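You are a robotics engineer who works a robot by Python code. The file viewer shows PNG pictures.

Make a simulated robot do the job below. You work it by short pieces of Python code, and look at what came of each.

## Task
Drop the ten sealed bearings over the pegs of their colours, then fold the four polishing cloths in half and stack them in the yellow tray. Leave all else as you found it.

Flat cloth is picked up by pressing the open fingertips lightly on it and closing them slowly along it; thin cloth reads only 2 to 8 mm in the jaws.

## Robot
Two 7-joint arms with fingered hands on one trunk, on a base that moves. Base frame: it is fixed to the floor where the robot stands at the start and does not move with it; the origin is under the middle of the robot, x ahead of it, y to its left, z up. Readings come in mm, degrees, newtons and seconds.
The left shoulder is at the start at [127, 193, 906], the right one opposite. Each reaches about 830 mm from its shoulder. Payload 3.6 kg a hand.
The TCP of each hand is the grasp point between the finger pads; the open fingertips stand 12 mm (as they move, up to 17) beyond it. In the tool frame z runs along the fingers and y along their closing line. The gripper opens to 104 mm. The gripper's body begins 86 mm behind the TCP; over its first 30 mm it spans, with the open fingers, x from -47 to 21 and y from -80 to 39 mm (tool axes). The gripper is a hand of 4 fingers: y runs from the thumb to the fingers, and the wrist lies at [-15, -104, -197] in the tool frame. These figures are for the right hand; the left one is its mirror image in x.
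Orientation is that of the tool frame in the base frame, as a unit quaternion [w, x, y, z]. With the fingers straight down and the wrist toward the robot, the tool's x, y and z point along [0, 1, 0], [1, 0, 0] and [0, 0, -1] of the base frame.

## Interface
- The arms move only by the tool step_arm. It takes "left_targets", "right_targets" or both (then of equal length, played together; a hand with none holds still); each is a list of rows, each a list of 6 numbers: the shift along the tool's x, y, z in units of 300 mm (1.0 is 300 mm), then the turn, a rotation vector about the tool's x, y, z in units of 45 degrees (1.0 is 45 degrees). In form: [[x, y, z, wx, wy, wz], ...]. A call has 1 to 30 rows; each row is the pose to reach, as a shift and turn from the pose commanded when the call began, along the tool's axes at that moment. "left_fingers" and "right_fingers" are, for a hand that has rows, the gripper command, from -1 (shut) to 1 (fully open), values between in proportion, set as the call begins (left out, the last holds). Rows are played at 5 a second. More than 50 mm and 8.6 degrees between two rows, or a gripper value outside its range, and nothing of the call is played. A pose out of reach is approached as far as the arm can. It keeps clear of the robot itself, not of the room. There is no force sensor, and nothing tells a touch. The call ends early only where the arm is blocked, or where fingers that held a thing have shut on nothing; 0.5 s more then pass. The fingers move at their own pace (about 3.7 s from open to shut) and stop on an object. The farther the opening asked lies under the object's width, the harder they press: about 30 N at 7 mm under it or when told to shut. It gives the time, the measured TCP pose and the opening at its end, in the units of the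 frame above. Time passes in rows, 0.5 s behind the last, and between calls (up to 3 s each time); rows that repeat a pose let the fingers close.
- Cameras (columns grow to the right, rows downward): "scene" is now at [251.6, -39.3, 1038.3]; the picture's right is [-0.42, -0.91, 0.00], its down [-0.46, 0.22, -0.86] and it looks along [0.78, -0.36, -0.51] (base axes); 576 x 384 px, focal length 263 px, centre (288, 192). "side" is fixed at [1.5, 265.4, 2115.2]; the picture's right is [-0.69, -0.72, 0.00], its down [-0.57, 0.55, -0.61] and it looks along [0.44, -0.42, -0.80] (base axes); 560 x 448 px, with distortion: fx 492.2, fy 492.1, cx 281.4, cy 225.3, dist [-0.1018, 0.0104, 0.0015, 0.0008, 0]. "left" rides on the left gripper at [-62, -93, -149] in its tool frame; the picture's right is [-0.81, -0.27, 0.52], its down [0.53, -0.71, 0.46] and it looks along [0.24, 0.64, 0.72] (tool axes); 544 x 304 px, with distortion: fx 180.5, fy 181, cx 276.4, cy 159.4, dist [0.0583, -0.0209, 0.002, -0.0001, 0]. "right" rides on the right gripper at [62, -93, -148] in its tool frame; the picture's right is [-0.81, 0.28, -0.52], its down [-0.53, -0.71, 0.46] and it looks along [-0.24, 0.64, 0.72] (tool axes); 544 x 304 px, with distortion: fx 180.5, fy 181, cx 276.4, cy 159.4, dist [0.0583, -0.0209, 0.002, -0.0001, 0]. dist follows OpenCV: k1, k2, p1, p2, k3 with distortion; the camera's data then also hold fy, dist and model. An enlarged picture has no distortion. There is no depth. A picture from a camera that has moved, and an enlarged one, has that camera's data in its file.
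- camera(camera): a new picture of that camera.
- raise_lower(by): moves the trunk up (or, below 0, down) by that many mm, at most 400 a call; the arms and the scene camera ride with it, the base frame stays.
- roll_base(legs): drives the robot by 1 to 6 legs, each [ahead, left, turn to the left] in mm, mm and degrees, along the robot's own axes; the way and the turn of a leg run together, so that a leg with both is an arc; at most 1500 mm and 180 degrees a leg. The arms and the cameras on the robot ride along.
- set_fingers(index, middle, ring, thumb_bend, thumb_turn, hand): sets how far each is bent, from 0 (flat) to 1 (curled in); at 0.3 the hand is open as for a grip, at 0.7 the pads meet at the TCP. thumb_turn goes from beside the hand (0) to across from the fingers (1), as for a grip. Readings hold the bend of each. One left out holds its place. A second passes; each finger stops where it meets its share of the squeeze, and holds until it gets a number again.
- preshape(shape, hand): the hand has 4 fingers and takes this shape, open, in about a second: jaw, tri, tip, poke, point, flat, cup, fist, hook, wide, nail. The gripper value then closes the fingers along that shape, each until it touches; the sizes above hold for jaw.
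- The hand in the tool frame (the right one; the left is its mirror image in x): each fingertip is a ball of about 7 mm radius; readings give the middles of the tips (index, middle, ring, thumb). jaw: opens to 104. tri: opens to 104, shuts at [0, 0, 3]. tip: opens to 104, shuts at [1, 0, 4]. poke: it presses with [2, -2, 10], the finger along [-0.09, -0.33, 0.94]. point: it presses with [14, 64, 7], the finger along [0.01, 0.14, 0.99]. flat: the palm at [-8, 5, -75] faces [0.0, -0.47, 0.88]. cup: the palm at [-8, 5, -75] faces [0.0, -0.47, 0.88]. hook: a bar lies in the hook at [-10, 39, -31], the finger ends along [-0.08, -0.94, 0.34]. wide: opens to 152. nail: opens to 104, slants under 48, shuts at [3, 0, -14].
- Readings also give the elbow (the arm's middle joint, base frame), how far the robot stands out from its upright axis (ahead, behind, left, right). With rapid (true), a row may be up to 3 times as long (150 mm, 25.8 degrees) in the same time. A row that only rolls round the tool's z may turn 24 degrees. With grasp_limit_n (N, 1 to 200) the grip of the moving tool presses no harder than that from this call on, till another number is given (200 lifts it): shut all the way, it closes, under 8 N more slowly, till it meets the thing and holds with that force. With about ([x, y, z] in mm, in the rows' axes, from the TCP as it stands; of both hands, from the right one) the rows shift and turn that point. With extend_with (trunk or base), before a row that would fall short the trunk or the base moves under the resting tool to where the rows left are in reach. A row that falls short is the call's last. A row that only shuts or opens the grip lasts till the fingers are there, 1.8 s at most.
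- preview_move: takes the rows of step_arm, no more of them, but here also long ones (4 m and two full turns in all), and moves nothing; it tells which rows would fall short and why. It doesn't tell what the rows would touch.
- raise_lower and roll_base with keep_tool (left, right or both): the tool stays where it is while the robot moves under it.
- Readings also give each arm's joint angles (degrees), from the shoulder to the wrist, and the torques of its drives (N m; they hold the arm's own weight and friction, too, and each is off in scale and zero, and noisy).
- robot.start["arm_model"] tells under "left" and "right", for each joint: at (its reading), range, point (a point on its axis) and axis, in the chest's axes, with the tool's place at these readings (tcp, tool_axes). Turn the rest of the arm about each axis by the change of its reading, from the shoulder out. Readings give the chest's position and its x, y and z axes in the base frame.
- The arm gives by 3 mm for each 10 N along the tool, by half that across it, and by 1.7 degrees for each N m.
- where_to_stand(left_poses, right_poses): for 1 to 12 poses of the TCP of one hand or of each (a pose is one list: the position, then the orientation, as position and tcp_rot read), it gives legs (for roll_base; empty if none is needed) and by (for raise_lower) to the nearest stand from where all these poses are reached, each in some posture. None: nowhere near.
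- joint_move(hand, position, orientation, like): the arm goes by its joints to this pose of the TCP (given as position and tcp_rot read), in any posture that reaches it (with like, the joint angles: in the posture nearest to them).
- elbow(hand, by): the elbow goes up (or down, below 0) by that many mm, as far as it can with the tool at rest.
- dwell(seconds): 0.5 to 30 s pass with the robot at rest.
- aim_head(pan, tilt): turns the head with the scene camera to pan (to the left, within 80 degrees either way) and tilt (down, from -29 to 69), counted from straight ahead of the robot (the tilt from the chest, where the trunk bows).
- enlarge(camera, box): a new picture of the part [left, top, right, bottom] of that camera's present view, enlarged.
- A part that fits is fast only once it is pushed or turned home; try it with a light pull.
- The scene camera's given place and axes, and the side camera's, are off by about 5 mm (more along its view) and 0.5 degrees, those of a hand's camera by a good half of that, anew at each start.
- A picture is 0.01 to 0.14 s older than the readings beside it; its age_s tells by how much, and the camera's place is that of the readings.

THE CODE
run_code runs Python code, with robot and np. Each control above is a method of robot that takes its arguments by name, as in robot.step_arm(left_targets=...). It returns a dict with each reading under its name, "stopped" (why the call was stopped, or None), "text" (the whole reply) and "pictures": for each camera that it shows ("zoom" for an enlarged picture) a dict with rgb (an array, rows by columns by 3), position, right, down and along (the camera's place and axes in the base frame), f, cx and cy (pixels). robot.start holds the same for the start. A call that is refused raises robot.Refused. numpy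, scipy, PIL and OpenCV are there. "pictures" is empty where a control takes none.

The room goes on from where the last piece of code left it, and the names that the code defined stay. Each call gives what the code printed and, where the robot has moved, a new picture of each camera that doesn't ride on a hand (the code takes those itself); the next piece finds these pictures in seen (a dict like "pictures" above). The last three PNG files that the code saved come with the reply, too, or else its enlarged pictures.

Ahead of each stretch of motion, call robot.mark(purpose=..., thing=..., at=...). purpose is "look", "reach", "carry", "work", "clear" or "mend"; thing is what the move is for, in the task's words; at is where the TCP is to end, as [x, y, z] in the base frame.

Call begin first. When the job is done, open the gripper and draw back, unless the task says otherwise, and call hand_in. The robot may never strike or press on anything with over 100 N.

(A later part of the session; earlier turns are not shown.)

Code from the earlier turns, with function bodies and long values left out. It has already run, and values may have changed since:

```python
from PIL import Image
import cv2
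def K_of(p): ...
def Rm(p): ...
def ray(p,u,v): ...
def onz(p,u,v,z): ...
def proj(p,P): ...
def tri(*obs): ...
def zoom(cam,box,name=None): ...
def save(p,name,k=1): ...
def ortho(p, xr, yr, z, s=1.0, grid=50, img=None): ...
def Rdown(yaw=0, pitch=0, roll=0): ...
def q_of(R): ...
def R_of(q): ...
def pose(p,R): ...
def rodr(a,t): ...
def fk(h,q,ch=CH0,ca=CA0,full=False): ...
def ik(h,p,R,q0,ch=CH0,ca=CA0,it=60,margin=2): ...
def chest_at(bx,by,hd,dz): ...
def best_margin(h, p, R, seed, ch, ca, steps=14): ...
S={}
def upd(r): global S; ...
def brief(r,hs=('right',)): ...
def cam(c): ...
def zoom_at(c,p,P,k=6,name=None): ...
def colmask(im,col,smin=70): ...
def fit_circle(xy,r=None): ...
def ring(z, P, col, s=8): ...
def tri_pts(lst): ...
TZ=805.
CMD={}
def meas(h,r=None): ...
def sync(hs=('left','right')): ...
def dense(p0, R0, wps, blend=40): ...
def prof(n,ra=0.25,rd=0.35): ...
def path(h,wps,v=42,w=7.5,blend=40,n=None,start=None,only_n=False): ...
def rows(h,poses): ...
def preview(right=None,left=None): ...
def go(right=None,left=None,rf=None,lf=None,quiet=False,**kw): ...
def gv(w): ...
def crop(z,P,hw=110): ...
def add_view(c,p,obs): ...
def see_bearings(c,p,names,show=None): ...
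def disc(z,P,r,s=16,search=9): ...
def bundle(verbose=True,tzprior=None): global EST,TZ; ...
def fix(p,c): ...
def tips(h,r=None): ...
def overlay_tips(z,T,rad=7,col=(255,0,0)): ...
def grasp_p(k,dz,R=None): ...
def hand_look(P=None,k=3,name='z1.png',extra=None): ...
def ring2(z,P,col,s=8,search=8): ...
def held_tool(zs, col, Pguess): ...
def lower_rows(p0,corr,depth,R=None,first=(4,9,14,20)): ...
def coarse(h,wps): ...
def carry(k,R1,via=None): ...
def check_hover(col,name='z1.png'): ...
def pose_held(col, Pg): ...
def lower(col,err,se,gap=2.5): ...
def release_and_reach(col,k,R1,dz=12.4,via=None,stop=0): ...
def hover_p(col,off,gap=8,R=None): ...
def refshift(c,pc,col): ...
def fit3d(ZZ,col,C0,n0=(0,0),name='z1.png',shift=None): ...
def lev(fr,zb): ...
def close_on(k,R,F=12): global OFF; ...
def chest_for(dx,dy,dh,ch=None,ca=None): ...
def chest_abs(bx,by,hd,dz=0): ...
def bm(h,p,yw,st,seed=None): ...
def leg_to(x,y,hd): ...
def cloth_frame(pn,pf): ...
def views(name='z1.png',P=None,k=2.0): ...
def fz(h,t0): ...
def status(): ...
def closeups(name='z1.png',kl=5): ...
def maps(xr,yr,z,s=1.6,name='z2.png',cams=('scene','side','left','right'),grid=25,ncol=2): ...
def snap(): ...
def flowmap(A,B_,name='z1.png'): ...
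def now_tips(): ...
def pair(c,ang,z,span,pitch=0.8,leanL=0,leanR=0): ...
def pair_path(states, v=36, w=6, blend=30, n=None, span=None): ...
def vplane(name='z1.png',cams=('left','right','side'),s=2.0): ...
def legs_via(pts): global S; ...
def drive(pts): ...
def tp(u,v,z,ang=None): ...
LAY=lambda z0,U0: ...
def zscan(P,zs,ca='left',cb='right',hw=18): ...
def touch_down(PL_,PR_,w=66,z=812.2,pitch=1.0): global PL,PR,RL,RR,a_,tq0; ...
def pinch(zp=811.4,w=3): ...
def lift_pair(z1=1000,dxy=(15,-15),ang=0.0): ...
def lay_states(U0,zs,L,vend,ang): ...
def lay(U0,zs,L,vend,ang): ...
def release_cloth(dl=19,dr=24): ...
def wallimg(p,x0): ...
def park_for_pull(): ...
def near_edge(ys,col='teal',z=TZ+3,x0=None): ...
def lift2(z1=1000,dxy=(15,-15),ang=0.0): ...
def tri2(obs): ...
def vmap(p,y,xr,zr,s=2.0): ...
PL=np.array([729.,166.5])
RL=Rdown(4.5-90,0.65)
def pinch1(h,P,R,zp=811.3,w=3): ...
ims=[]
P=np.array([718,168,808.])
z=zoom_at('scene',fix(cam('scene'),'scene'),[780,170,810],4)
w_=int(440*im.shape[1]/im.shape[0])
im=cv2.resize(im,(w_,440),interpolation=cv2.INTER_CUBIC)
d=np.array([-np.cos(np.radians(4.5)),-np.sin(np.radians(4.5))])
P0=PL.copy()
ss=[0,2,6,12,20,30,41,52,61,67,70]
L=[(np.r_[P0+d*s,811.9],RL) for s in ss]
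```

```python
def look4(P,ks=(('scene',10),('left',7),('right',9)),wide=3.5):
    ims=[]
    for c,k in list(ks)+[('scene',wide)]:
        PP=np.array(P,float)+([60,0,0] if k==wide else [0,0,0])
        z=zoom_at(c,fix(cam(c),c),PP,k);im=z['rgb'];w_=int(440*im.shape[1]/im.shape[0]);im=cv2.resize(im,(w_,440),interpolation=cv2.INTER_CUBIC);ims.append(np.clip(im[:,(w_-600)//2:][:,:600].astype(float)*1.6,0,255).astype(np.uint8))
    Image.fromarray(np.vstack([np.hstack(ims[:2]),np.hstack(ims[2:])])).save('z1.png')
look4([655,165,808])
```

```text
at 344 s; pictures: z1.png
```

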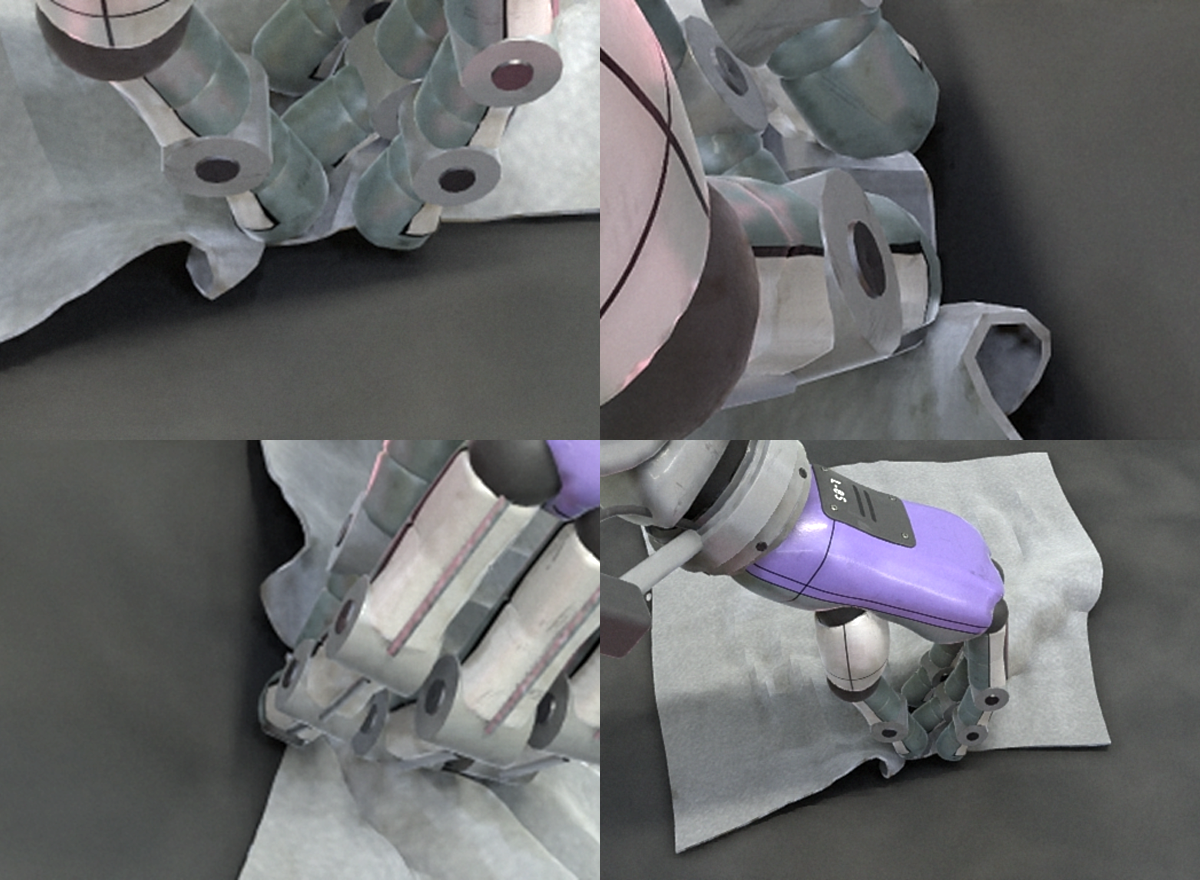

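```python
p,_=CMD['left'];P1=np.array([700.,171.])
L=[(np.r_[p[:2],815],RL),(np.r_[p[:2]+[1,0],822],RL),(np.r_[p[:2]+[8,2],830],RL),(np.r_[p[:2]+[20,5],834],RL),(np.r_[P1+[-9,-2],834],RL),(np.r_[P1+[-2,0],832],RL),(np.r_[P1,828],RL)]
robot.mark(purpose="mend",thing="grey polishing cloth",at=[700.,171.,812.])
go(left=L[:2]);go(left=L[2:],lf=gv(46));status()
maps((560,960),(-10,360),TZ+2,s=1.4,name='z2.png')
look4([670,170,808],ks=(('scene',6),('left',4),('right',6)))
```

```text
t=345.0 | left p=[660.4, 161.3, 821.6] w=0.0 q=[115, 15, -88, 82, 103, -57, -36]
t=346.6 | left p=[699.6, 171.2, 827.7] w=45.8 q=[115, 11, -84, 70, 106, -62, -45]
  left w 45.8 servo [-0.4  0.2 -0.3] tips [[-6.5, 30.4, 3.6], [11.0, 30.3, 4.6], [28.2, 29.6, 1.8], [0.1, -31.3, 2.9]] elbow [489.0, 470.0, 1026.0]
  right w 14.8 servo [-0.1  0.4  0.2] tips [[5.9, 15.2, 4.1], [-10.8, 15.6, 4.3], [-27.4, 16.1, 0.3], [0.5, -16.5, 2.1]] elbow [334.0, -303.0, 1085.0]
at 347 s; pictures: scene, side, z2.png, z1.png
```

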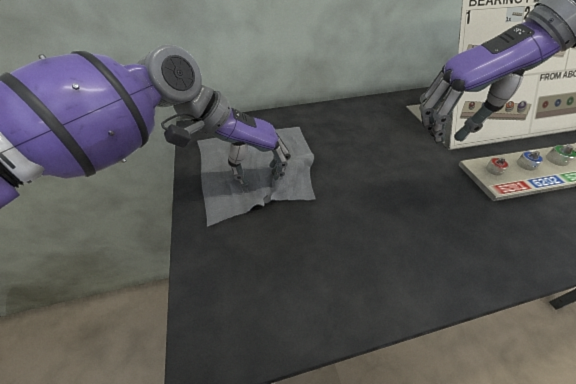

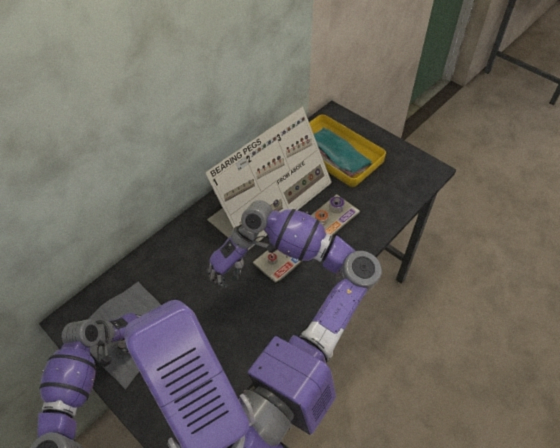

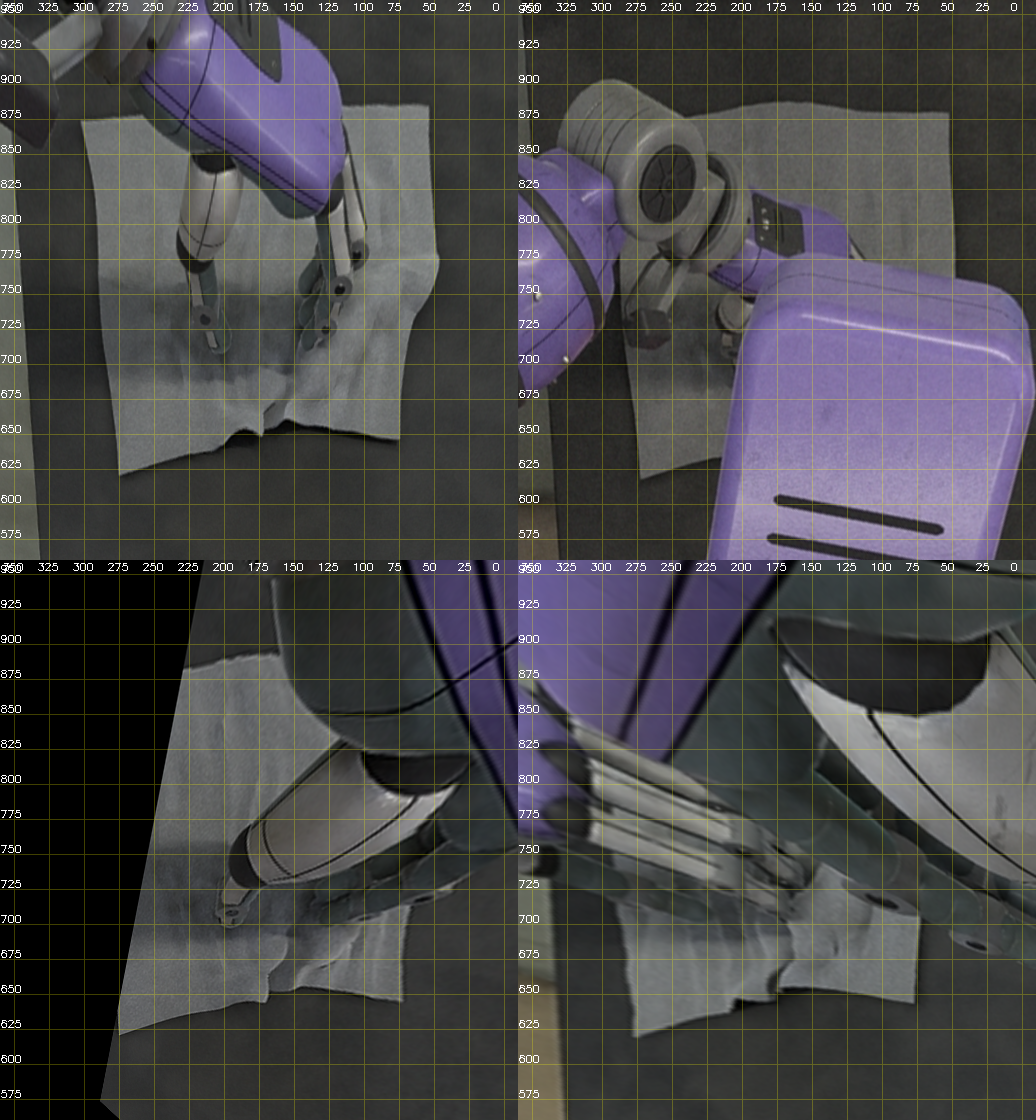

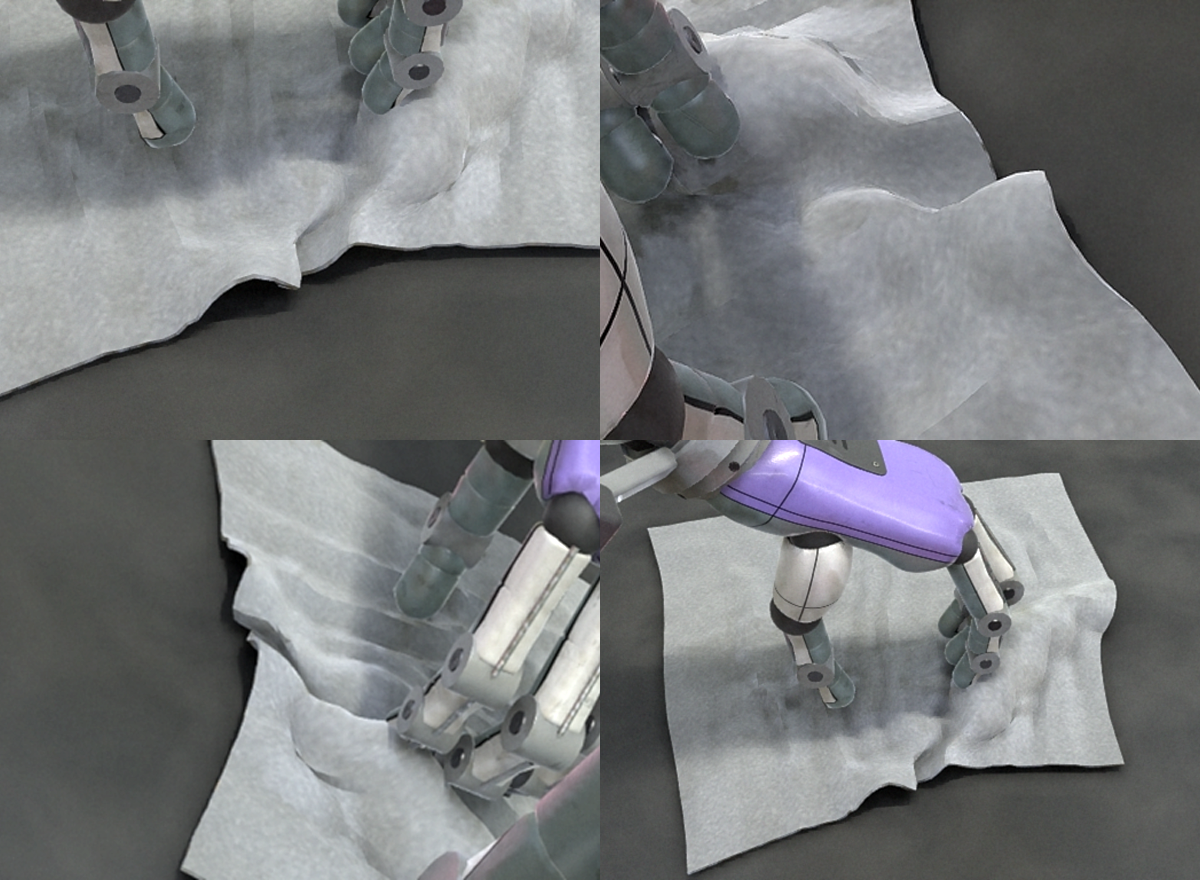

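```python
robot.mark(purpose="work",thing="grey polishing cloth (spread it and slide it from the wall)",at=[545.,166.,811.4])
go(left=[(np.r_[P1,z],RL) for z in (821,815,812.2,811.4)])
ss=np.array([0,1,3,7,13,21,31,43,56,70,84,98,112,125,136,145,151,154,155.])
dy=np.interp(np.arange(len(ss)),[0,7,len(ss)-1],[0,10,10])
L=[(np.r_[P1[0]-s,P1[1]-s*15/155+y,811.4],RL) for s,y in zip(ss,dy)]
go(left=L,lf=gv(82),grasp_limit_n=200);status()
maps((430,830),(-10,360),TZ+2,s=1.4,name='z2.png')
look4([520,170,808],ks=(('scene',4),('left',3),('right',4)),wide=2.5)
```

```text
t=347.8 | left p=[700.3, 171.0, 812.1] w=46.0 q=[114, 10, -86, 69, 106, -60, -46]
t=352.5 | left p=[544.6, 165.9, 811.7] w=80.2 q=[116, 26, -93, 113, 88, -50, -12]
  left w 80.2 servo [-0.4 -0.1  0.3] tips [[-5.6, 47.8, 3.9], [11.6, 46.9, 2.5], [27.7, 47.0, 0.6], [-0.6, -48.7, 2.2]] elbow [456.0, 546.0, 1030.0]
  right w 14.8 servo [-0.1  0.4  0.1] tips [[5.9, 15.2, 4.1], [-10.8, 15.6, 4.3], [-27.4, 16.1, 0.3], [0.5, -16.5, 2.1]] elbow [334.0, -303.0, 1086.0]
at 353 s; pictures: scene, side, z2.png, z1.png
```

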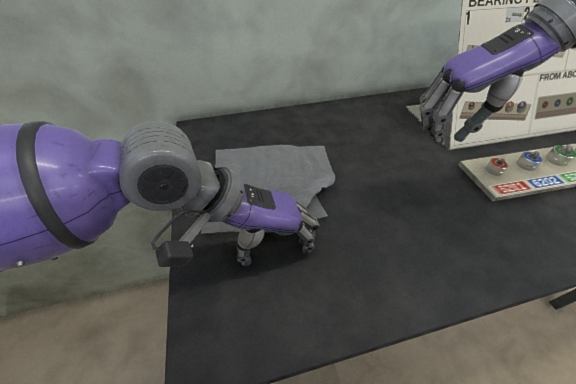

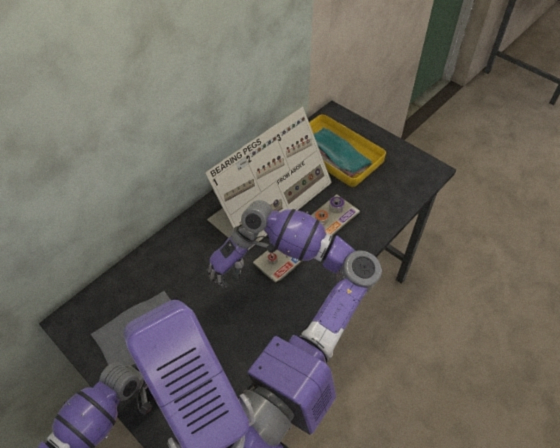

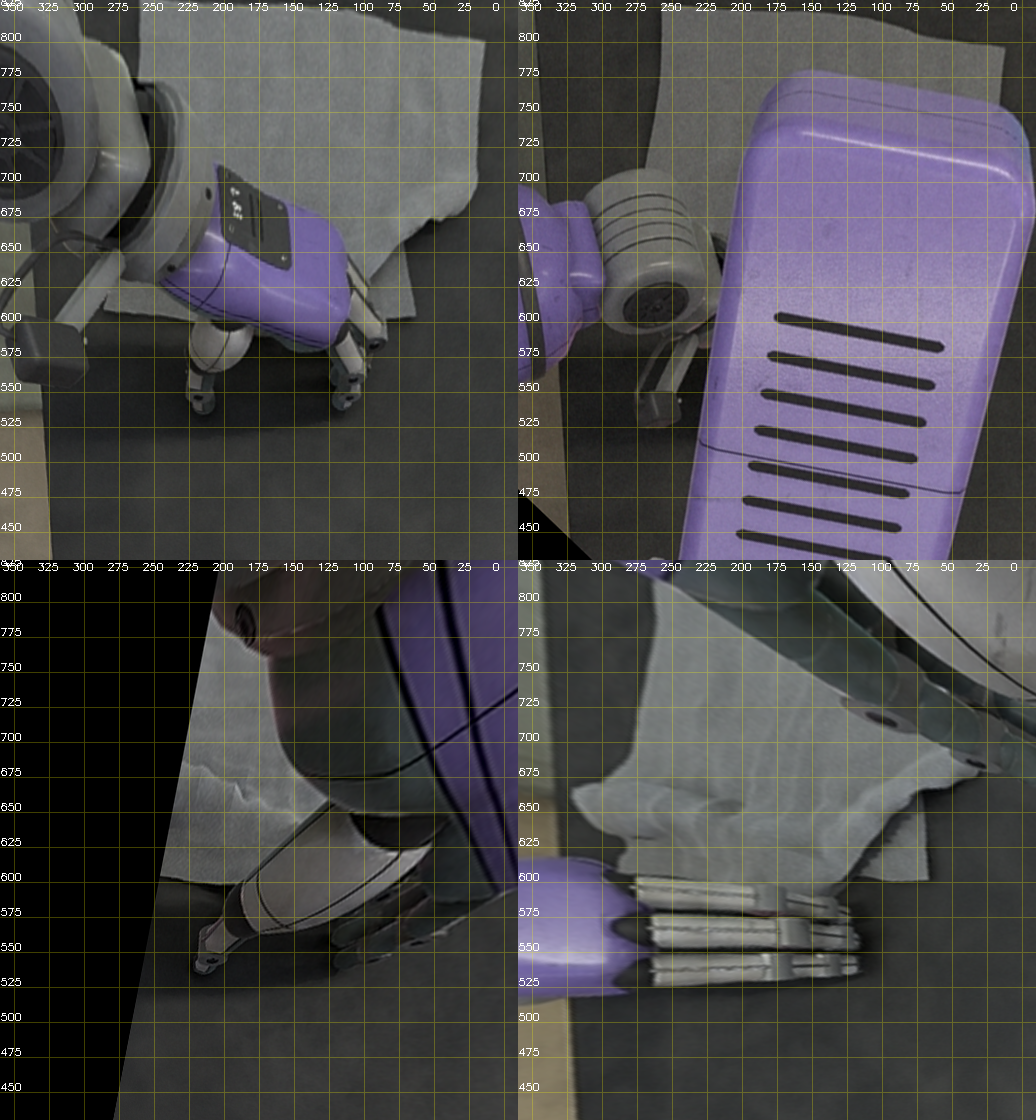

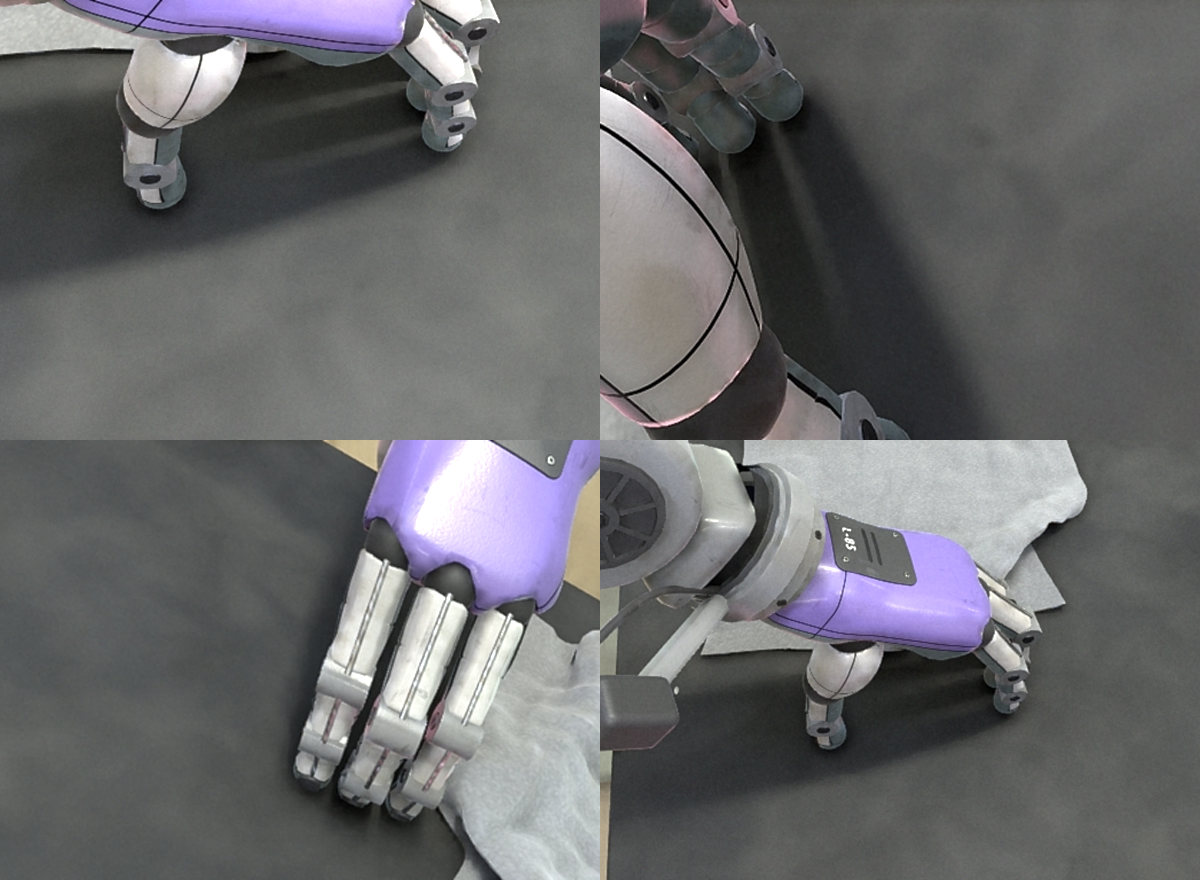

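```python
ims=[]
for c,k,P in (('right',2.6,[680,170,806]),('scene',3.2,[700,140,806]),('left',1.3,[660,200,806]),('side',5,[720,160,806])):
    z=zoom_at(c,fix(cam(c),c),P,k);im=z['rgb'];h_=int(760*im.shape[0]/im.shape[1]);im=cv2.resize(im,(760,h_),interpolation=cv2.INTER_CUBIC);ims.append(np.clip(im[(h_-424)//2:][:424].astype(float)*1.5,0,255).astype(np.uint8))
Image.fromarray(np.vstack([np.hstack(ims[:2]),np.hstack(ims[2:])])).save('z1.png')
maps((560,860),(-10,340),TZ+2,s=2.0,name='z2.png')
```

```text
at 353 s; pictures: z1.png, z2.png
```

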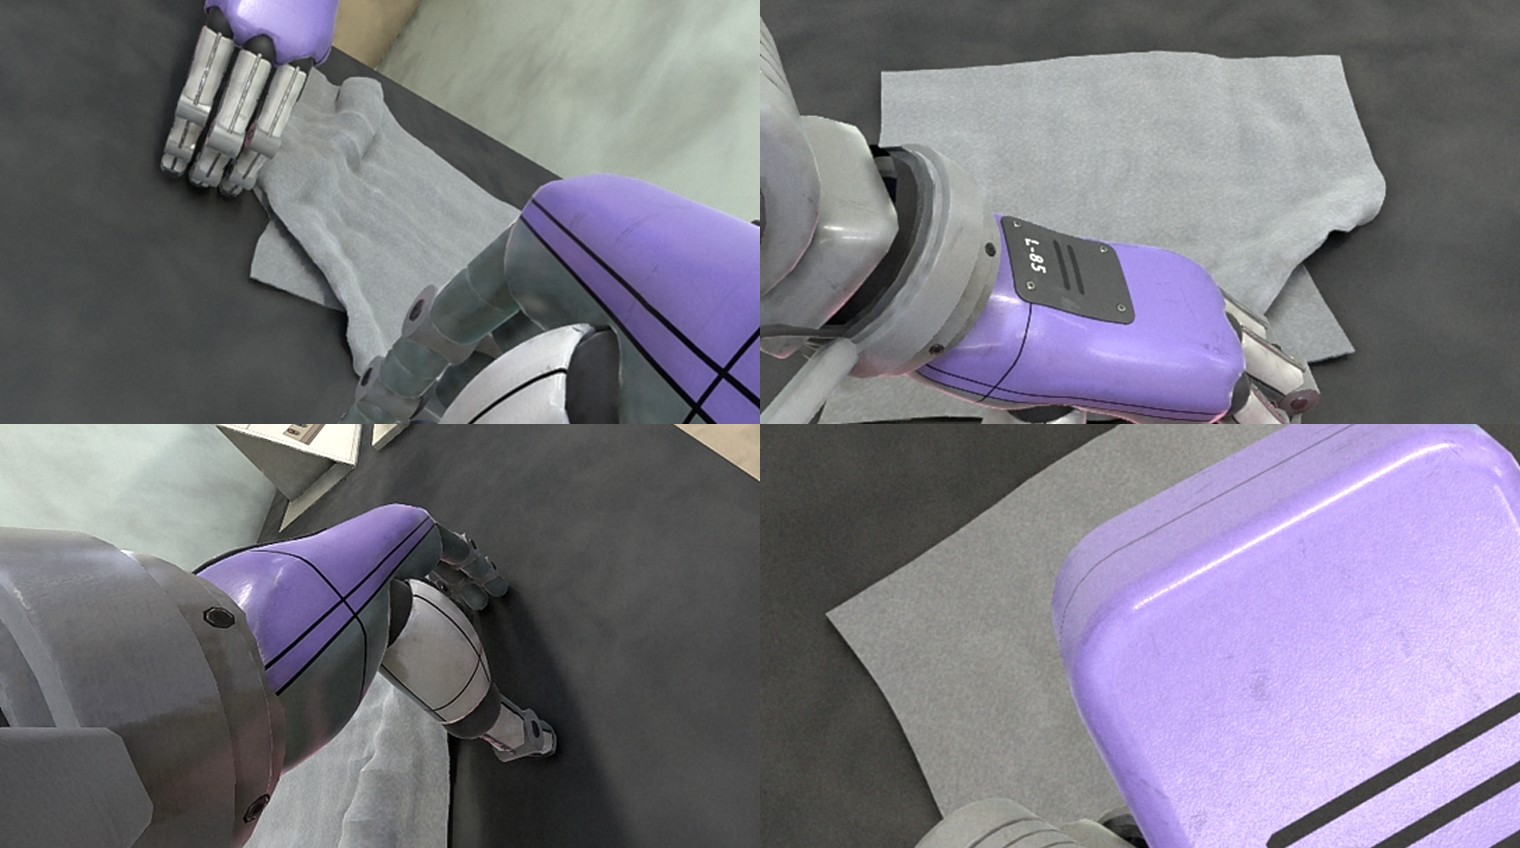

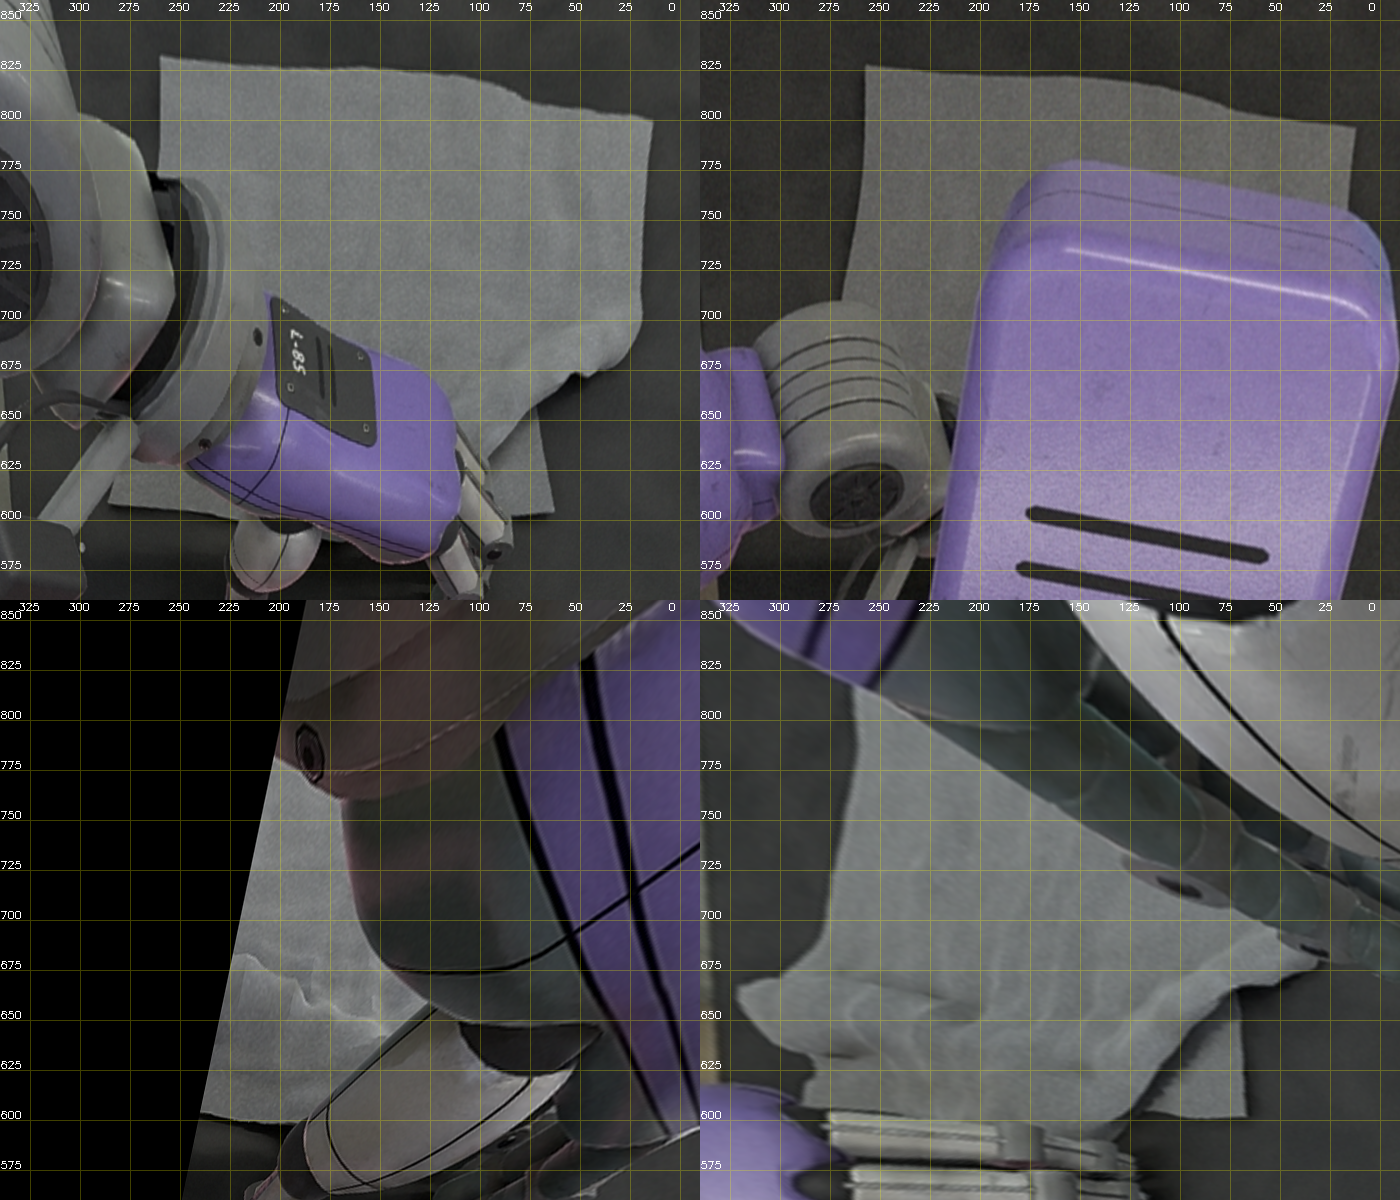

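```python
PL=np.array([636.,153.]);PR=np.array([797.,147.]);aL=-5.5;aR=-6.5
RL=Rdown(aL-90,0.65);RR=Rdown(aR+90,0.65)
pl,Rl=CMD['left']
wl=[(np.r_[pl[:2],842],Rl),(np.r_[PL+[-30,3],856],RL),(np.r_[PL,852],RL)]
wr=[(np.r_[PR+[-40,-60],900],Rdown(aR+89,0.65)),(np.r_[PR,852],RR)]
n=max(path('left',wl,v=30,only_n=True),path('right',wr,v=40,only_n=True),7)
L=path('left',wl,v=30,blend=18,n=n);R_=path('right',wr,v=40,blend=25,n=n)
r=preview(left=L+[(np.r_[PL,811],RL)],right=R_+[(np.r_[PR,811],RR)])
print(n,[l[0].round(1).tolist() for l in L[:5]])
print(bm('right',np.r_[PR,811],aR+90,(147.4,174,11.2)),bm('left',np.r_[PL,811],aL-90,(147.4,174,11.2)))
```

```text
every row is in reach
left fingertips at the last pose, as now bent (base frame): [[625.0, 106.0, 808.0], [642.0, 105.0, 809.0], [659.0, 103.0, 811.0], [641.0, 202.0, 808.0]]
right fingertips at the last pose, as now bent (base frame): [[792.0, 163.0, 807.0], [809.0, 162.0, 807.0], [826.0, 160.0, 811.0], [795.0, 132.0, 808.0]]
12 [[545.0, 166.0, 816.3], [545.0, 166.0, 824.6], [547.6, 165.6, 835.7], [556.9, 164.0, 844.2], [569.5, 162.0, 847.6]]
(52, [114, 38, -83, 65, 111, -63, -53], [556, -112, 1026]) (36, [117, 14, -91, 83, 109, -58, -46], [485, 484, 1031])
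at 353 s; pictures: scene, side
```

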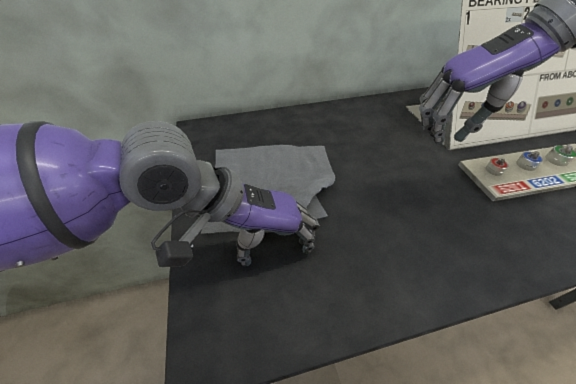

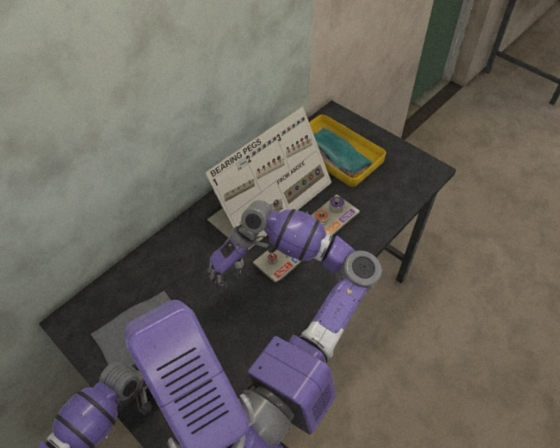

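```python
robot.mark(purpose="reach",thing="grey polishing cloth",at=[float(PR[0]),float(PR[1]),812.2])
go(left=L,right=R_,lf=gv(62),rf=gv(66),grasp_limit_n=200);status()
maps((560,860),(-10,340),TZ+2,s=2.0,name='z2.png')
ims=[]
for c,k,P in (('right',2.2,[650,130,806]),('scene',4,[640,160,806]),('left',3,[620,130,806]),('scene',8,[610,120,806])):
    z=zoom_at(c,fix(cam(c),c),P,k);im=z['rgb'];h_=int(760*im.shape[0]/im.shape[1]);im=cv2.resize(im,(760,h_),interpolation=cv2.INTER_CUBIC);ims.append(np.clip(im[(h_-424)//2:][:424].astype(float)*1.5,0,255).astype(np.uint8))
Image.fromarray(np.vstack([np.hstack(ims[:2]),np.hstack(ims[2:])])).save('z1.png')
```

```text
t=355.4 | left p=[635.9, 153.0, 852.1] w=61.2 q=[117, 14, -86, 84, 108, -63, -43] | right p=[796.1, 148.1, 851.7] w=67.0 q=[111, 38, -72, 66, 105, -70, -50]
  left w 61.2 servo [-0.1  0.   0.1] tips [[-6.6, 38.0, 4.4], [11.6, 38.1, 2.7], [27.3, 38.2, 1.0], [0.8, -38.4, 2.9]] elbow [486.0, 487.0, 1041.0]
  right w 67.0 servo [-0.9  1.1 -0.3] tips [[6.0, 39.5, 4.6], [-11.2, 40.6, 4.4], [-28.0, 40.6, -0.4], [-0.3, -40.9, 3.0]] elbow [555.0, -113.0, 1026.0]
at 355 s; pictures: scene, side, z2.png, z1.png
```

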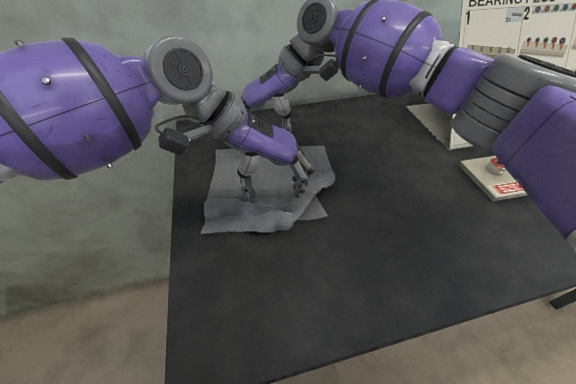

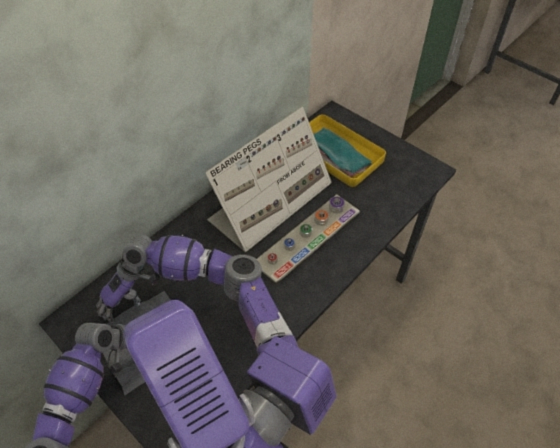

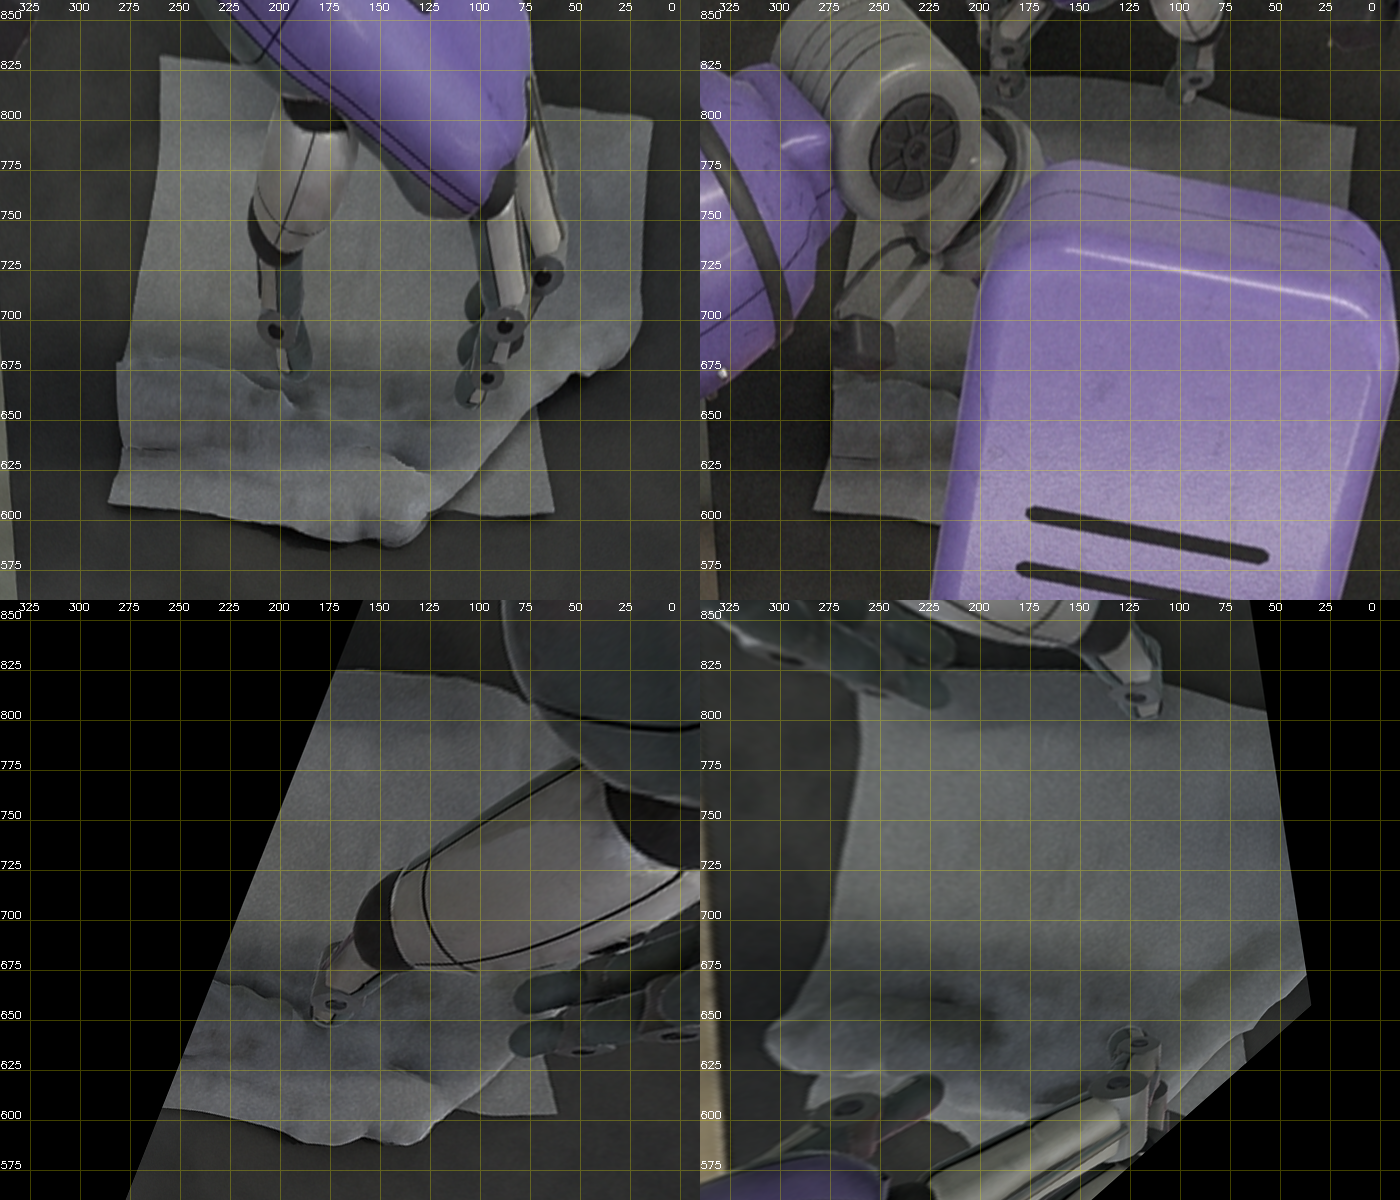

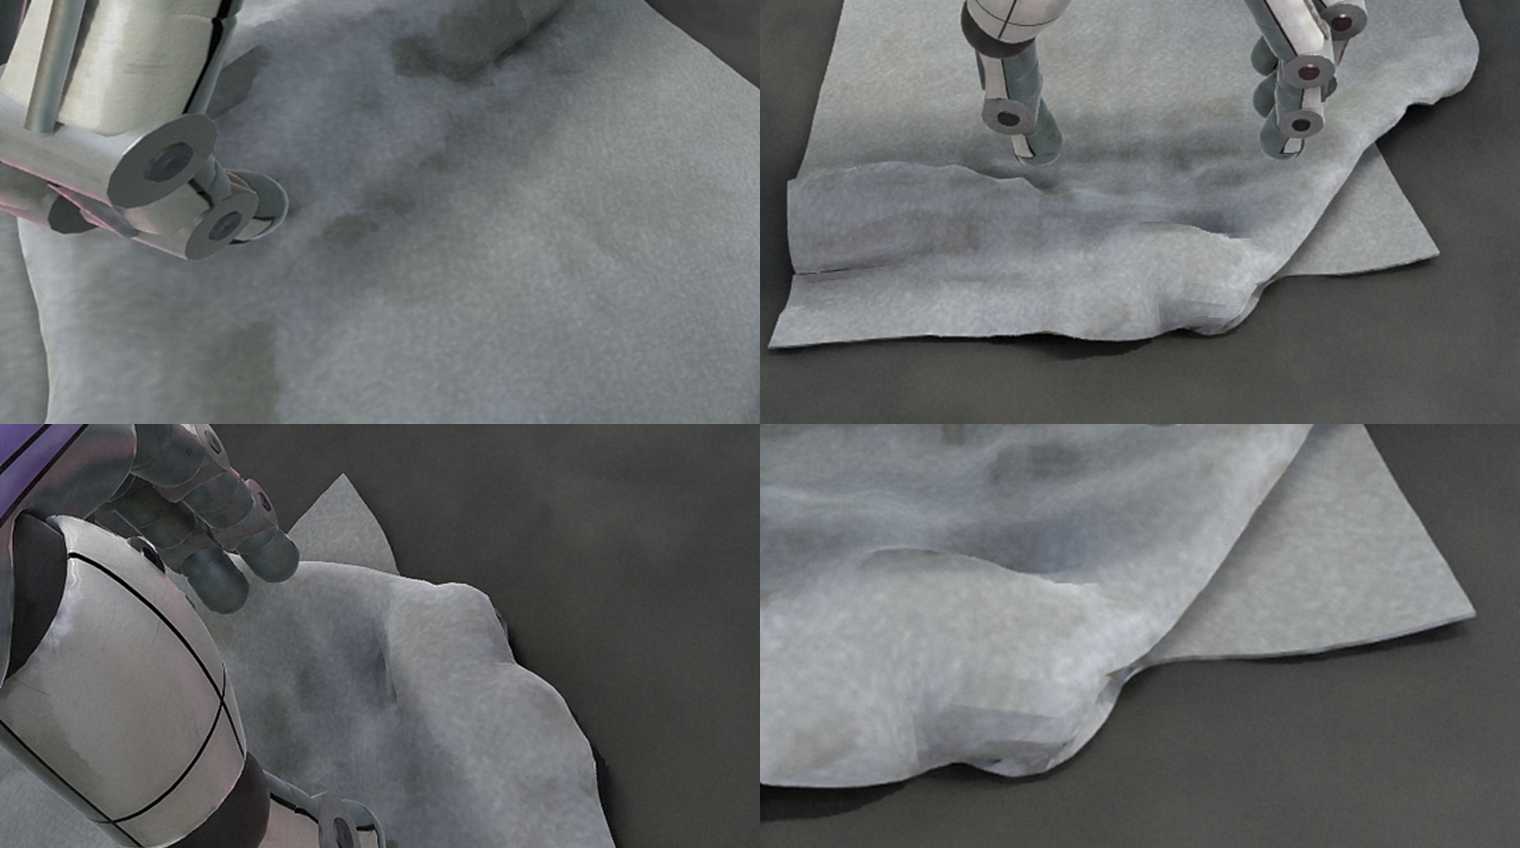

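```python
PR=np.array([797.,144.5])
robot.mark(purpose="reach",thing="grey polishing cloth",at=[float(PR[0]),float(PR[1]),812.2])
R_=[(np.r_[PR+[0,1.5],842],RR)]+[(np.r_[PR,z],RR) for z in (830,820,815,812.2)]
go(right=R_,rf=gv(58),grasp_limit_n=200);status()
print('tip heights',(tips('right')[:,2]-TZ).round(1), tips('right')[:,:2].round().tolist())
pinch1('right',PR,RR,811.4)
maps((560,900),(-10,340),TZ+2,s=1.6,name='z2.png')
closeups('z1.png')
```

```text
t=356.7 | right p=[796.5, 145.4, 813.0] w=57.6 q=[107, 37, -71, 65, 104, -67, -53]
  left w 61.2 servo [-0.1  0.1  0.2] tips [[-6.6, 38.0, 4.4], [11.6, 38.1, 2.7], [27.3, 38.2, 1.0], [0.8, -38.4, 2.9]] elbow [486.0, 488.0, 1041.0]
  right w 57.6 servo [-0.5  0.9  0.8] tips [[5.7, 35.4, 4.1], [-12.2, 36.5, 4.4], [-27.7, 36.8, -0.1], [-0.3, -37.1, 2.4]] elbow [551.0, -111.0, 1007.0]
tip heights [ 7.3  7.  11.5  7.9] [[795.0, 181.0], [813.0, 180.0], [828.0, 179.0], [793.0, 109.0]]
t=361.4 | right p=[796.2, 145.4, 813.2] w=0.4 q=[107, 37, -71, 65, 104, -67, -53]
  left w 61.2 servo [-0.2  0.1  0.2] tips [[-6.6, 38.0, 4.4], [11.6, 38.1, 2.7], [27.3, 38.2, 1.0], [0.8, -38.4, 2.9]] elbow [486.0, 488.0, 1041.0]
  right w 0.4 servo [-0.8  0.9  0.4] tips [[6.0, 4.9, 3.8], [-11.5, 6.2, 4.8], [-28.3, -1.3, 0.0], [0.5, -10.1, 3.2]] elbow [551.0, -111.0, 1007.0]
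at 361 s; pictures: scene, side, z2.png, z1.png
```

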